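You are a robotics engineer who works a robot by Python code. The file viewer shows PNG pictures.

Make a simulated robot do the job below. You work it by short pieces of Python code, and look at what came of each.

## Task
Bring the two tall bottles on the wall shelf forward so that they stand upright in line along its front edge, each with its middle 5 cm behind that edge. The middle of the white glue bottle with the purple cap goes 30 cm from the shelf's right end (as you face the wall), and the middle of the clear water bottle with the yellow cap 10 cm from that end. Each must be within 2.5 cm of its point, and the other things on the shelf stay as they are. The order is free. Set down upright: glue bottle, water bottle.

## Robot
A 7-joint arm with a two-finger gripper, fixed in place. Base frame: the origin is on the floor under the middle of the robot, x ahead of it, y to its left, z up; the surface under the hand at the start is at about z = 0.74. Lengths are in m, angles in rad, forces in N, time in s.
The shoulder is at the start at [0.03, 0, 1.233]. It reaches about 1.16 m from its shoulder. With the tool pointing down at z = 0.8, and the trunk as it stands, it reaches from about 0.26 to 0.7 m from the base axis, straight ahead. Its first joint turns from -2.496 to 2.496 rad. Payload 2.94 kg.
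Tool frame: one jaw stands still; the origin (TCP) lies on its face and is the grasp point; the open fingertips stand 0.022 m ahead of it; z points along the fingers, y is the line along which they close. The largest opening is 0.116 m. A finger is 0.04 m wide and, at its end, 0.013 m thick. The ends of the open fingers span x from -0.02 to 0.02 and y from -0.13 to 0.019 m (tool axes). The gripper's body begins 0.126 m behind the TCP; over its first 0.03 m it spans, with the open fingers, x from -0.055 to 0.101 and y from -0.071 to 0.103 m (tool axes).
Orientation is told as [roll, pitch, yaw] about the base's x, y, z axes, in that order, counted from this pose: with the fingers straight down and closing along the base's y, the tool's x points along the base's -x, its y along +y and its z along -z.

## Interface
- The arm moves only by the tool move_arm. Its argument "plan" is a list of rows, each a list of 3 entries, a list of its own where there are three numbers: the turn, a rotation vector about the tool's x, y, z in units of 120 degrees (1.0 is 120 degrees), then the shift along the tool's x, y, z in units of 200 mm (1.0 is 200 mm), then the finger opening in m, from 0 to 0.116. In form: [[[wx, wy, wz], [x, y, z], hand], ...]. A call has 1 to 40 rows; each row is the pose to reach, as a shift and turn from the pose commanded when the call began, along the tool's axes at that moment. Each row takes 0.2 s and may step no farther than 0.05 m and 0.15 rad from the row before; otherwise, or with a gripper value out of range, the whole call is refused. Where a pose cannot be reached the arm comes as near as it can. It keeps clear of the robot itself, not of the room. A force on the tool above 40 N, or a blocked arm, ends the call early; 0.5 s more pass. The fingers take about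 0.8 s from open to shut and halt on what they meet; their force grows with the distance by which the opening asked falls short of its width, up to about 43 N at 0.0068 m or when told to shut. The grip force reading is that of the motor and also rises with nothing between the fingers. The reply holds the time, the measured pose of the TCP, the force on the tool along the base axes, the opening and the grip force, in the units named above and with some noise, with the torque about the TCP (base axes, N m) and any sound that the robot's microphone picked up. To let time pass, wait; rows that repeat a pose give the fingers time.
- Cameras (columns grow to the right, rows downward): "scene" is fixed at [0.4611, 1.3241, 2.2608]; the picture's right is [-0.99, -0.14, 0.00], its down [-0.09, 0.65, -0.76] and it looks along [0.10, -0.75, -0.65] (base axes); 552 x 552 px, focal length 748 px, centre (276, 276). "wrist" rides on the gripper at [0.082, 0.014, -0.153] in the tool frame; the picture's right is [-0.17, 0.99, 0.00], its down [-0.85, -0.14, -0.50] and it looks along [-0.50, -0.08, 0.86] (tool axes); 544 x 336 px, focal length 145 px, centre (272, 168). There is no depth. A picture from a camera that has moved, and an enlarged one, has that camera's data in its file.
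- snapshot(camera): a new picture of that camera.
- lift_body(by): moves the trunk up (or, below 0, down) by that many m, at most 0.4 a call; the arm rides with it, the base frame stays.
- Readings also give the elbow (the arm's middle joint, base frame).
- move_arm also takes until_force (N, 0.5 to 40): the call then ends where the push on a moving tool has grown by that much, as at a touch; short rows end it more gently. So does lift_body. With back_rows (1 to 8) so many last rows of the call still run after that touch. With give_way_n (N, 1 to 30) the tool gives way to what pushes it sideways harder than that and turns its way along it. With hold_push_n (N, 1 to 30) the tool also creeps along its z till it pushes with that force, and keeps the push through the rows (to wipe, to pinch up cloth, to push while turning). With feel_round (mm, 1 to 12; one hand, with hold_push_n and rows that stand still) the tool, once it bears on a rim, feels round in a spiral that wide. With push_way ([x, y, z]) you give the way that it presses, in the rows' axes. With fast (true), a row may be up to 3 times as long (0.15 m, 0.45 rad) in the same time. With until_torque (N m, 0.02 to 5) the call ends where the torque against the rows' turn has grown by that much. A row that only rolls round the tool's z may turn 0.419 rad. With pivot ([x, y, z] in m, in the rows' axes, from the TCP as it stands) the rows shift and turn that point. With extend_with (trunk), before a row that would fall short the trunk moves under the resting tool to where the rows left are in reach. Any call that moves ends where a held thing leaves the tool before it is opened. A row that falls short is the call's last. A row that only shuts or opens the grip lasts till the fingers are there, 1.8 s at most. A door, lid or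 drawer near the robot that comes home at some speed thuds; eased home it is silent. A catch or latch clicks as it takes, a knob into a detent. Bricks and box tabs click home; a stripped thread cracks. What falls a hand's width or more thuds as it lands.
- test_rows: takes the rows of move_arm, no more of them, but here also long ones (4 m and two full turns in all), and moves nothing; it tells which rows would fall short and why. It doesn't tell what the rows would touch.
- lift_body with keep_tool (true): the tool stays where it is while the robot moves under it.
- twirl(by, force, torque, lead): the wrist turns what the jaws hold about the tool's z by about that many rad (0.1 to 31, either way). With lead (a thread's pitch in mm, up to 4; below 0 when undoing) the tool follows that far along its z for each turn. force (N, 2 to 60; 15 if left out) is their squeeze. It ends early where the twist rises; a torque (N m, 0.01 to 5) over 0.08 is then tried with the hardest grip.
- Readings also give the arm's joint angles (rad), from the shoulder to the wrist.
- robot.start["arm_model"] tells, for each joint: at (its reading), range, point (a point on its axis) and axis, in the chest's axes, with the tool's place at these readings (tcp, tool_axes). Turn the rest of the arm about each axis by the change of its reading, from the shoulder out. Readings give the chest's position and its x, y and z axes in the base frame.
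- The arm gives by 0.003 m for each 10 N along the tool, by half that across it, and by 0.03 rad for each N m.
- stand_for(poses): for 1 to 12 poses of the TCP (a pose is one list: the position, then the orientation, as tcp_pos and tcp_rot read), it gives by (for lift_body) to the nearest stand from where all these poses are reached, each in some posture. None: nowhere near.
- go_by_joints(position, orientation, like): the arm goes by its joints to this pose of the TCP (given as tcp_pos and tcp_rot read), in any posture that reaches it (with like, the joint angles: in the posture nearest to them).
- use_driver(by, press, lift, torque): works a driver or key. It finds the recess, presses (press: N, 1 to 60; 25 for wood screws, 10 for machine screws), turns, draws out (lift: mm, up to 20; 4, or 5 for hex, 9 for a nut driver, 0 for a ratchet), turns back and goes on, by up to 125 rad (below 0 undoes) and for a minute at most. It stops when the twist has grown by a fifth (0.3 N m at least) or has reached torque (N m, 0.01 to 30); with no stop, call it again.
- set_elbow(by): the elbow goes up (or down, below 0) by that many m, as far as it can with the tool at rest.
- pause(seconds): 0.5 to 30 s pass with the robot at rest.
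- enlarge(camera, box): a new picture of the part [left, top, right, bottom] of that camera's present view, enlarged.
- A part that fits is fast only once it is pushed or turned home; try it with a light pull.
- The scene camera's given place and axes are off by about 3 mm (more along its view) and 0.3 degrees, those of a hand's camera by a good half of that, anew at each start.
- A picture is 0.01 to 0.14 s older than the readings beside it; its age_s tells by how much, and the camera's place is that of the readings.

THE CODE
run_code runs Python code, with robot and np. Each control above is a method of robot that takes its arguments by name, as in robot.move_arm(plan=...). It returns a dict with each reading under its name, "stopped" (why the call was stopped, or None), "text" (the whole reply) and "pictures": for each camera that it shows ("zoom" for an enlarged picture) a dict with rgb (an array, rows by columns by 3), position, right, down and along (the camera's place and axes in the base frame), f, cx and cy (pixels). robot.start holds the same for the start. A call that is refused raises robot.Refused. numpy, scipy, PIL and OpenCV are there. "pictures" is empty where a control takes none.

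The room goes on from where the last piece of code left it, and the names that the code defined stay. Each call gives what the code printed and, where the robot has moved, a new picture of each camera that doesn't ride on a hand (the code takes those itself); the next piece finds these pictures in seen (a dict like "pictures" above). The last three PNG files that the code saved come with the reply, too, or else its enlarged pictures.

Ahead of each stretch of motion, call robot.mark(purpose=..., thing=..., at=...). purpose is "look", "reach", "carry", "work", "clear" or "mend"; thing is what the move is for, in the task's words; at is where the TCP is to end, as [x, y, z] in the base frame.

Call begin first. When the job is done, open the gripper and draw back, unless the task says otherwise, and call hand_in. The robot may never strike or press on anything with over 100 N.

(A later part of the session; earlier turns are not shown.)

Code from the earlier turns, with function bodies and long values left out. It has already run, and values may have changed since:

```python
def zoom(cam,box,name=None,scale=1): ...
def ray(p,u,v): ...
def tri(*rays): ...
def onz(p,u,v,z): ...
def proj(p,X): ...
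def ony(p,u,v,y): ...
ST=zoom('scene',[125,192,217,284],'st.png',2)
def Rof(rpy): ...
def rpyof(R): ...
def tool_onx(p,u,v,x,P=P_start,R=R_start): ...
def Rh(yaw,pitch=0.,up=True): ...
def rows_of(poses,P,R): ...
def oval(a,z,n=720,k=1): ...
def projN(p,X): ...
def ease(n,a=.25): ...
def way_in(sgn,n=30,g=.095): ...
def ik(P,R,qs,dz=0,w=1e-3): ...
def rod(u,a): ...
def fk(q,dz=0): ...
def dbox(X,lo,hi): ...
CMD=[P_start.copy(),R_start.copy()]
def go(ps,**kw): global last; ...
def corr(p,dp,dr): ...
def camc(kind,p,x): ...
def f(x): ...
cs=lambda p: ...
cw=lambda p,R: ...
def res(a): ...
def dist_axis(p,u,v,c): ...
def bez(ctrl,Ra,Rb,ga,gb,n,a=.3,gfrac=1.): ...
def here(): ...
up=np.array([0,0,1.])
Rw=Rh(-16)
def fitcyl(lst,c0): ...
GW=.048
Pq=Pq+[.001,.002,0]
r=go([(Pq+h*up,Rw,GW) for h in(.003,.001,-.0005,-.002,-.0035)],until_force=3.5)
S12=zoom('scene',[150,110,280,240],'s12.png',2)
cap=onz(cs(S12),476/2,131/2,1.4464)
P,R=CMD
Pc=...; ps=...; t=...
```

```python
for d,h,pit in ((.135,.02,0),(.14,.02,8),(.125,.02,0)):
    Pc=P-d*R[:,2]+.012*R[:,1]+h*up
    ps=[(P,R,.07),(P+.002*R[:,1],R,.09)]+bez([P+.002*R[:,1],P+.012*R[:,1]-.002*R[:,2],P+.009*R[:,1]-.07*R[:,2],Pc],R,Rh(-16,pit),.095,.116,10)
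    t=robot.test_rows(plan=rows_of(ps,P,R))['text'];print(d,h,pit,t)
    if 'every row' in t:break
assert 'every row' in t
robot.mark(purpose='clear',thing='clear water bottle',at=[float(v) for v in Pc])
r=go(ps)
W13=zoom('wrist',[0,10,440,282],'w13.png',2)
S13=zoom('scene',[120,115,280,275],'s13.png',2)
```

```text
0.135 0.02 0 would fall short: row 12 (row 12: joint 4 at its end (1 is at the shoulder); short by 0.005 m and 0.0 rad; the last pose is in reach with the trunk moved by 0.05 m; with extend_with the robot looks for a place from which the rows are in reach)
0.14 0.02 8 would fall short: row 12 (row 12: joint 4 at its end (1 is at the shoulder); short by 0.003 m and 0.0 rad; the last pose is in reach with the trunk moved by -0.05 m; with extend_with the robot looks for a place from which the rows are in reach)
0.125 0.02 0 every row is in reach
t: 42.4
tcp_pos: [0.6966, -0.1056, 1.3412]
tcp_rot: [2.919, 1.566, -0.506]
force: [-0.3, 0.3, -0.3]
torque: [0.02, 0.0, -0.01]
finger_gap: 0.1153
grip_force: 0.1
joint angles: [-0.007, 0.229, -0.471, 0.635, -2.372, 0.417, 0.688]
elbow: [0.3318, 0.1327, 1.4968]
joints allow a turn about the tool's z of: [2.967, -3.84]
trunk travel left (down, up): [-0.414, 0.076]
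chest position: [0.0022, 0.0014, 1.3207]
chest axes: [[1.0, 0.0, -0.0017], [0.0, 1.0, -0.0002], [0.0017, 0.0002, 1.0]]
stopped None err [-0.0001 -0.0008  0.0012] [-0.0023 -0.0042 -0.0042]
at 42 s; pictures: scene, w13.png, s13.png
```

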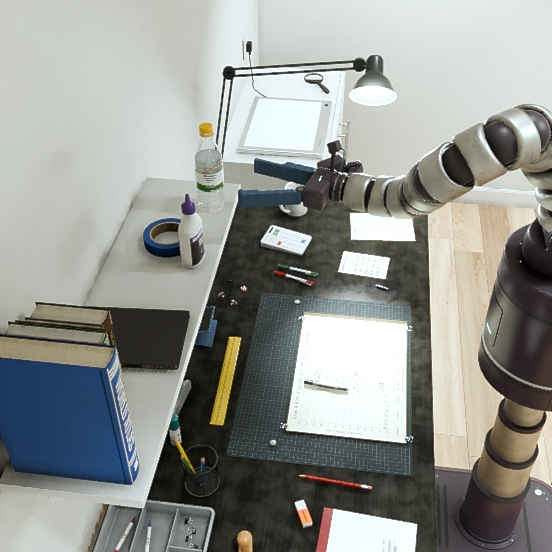

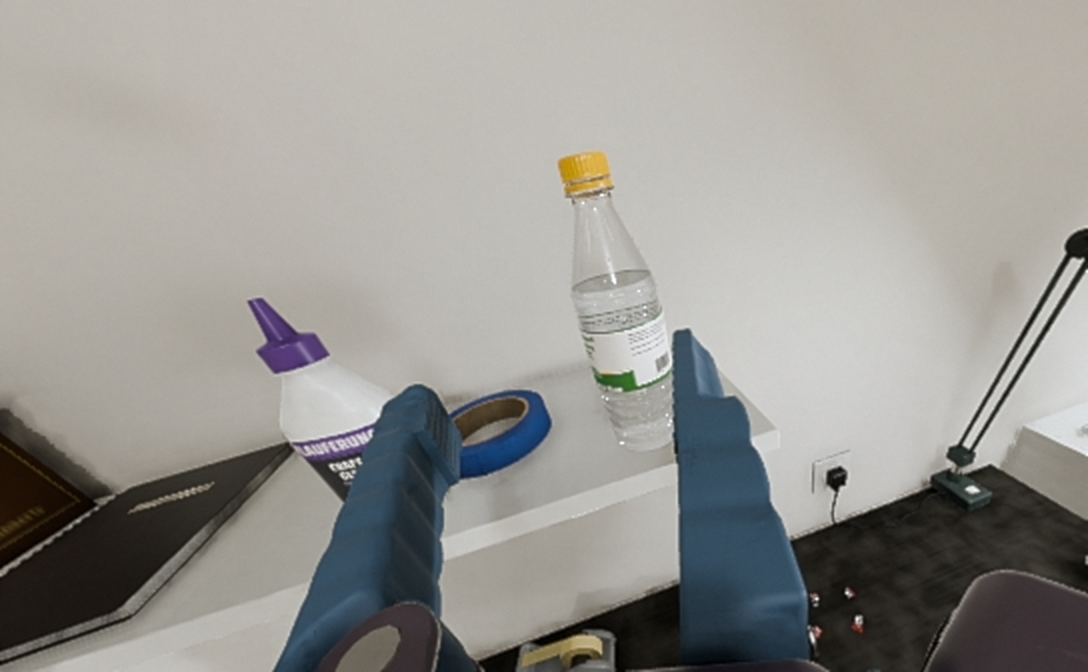

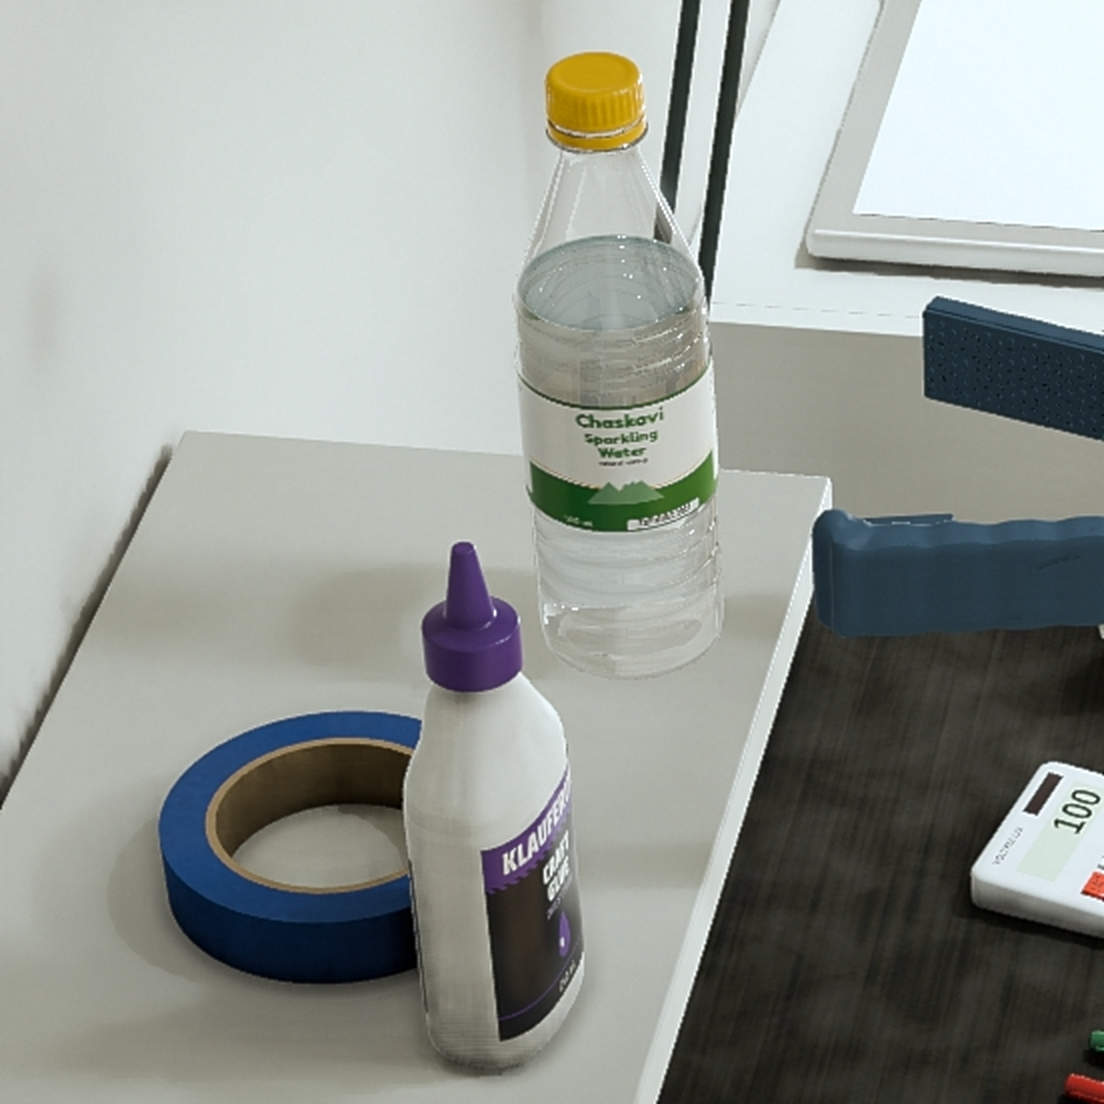

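```python
c13=cw(W13,Rw);s13=cs(S13)
K=tri(ray(s13,829/2,477/2),ray(c13,778/2,431/2));print('corner',K)
for n,a,b in[('glue',(462,547),(254,299)),('water',(593,73),(582,158))]:
    X,e=tri(ray(s13,a[0]/2,a[1]/2),ray(c13,b[0]/2,b[1]/2));print(n,X,e,'behind edge, from end',(X-K[0])[:2])
print('tape left edge before/after',onz(cs(ST),217/2,520/2,1.255),onz(s13,159/2,830/2,1.255))
```

```text
corner (array([ 0.7658, -0.1998,  1.2296]), [0.0009127313670159982, 0.0009127313670160649])
glue [0.8144 0.1094 1.4064] [0.0005569765566596305, 0.0005569765566600328] behind edge, from end [0.0485 0.3091]
water [ 0.8165 -0.0971  1.4467] [0.00035371458574186775, 0.0003537145857420982] behind edge, from end [0.0507 0.1026]
tape left edge before/after [0.9359 0.0648 1.255 ] [0.9361 0.0646 1.255 ]
at 42 s; pictures: none, as the robot has not moved
```

Request:
hand_in()

```text
Handed in.
```

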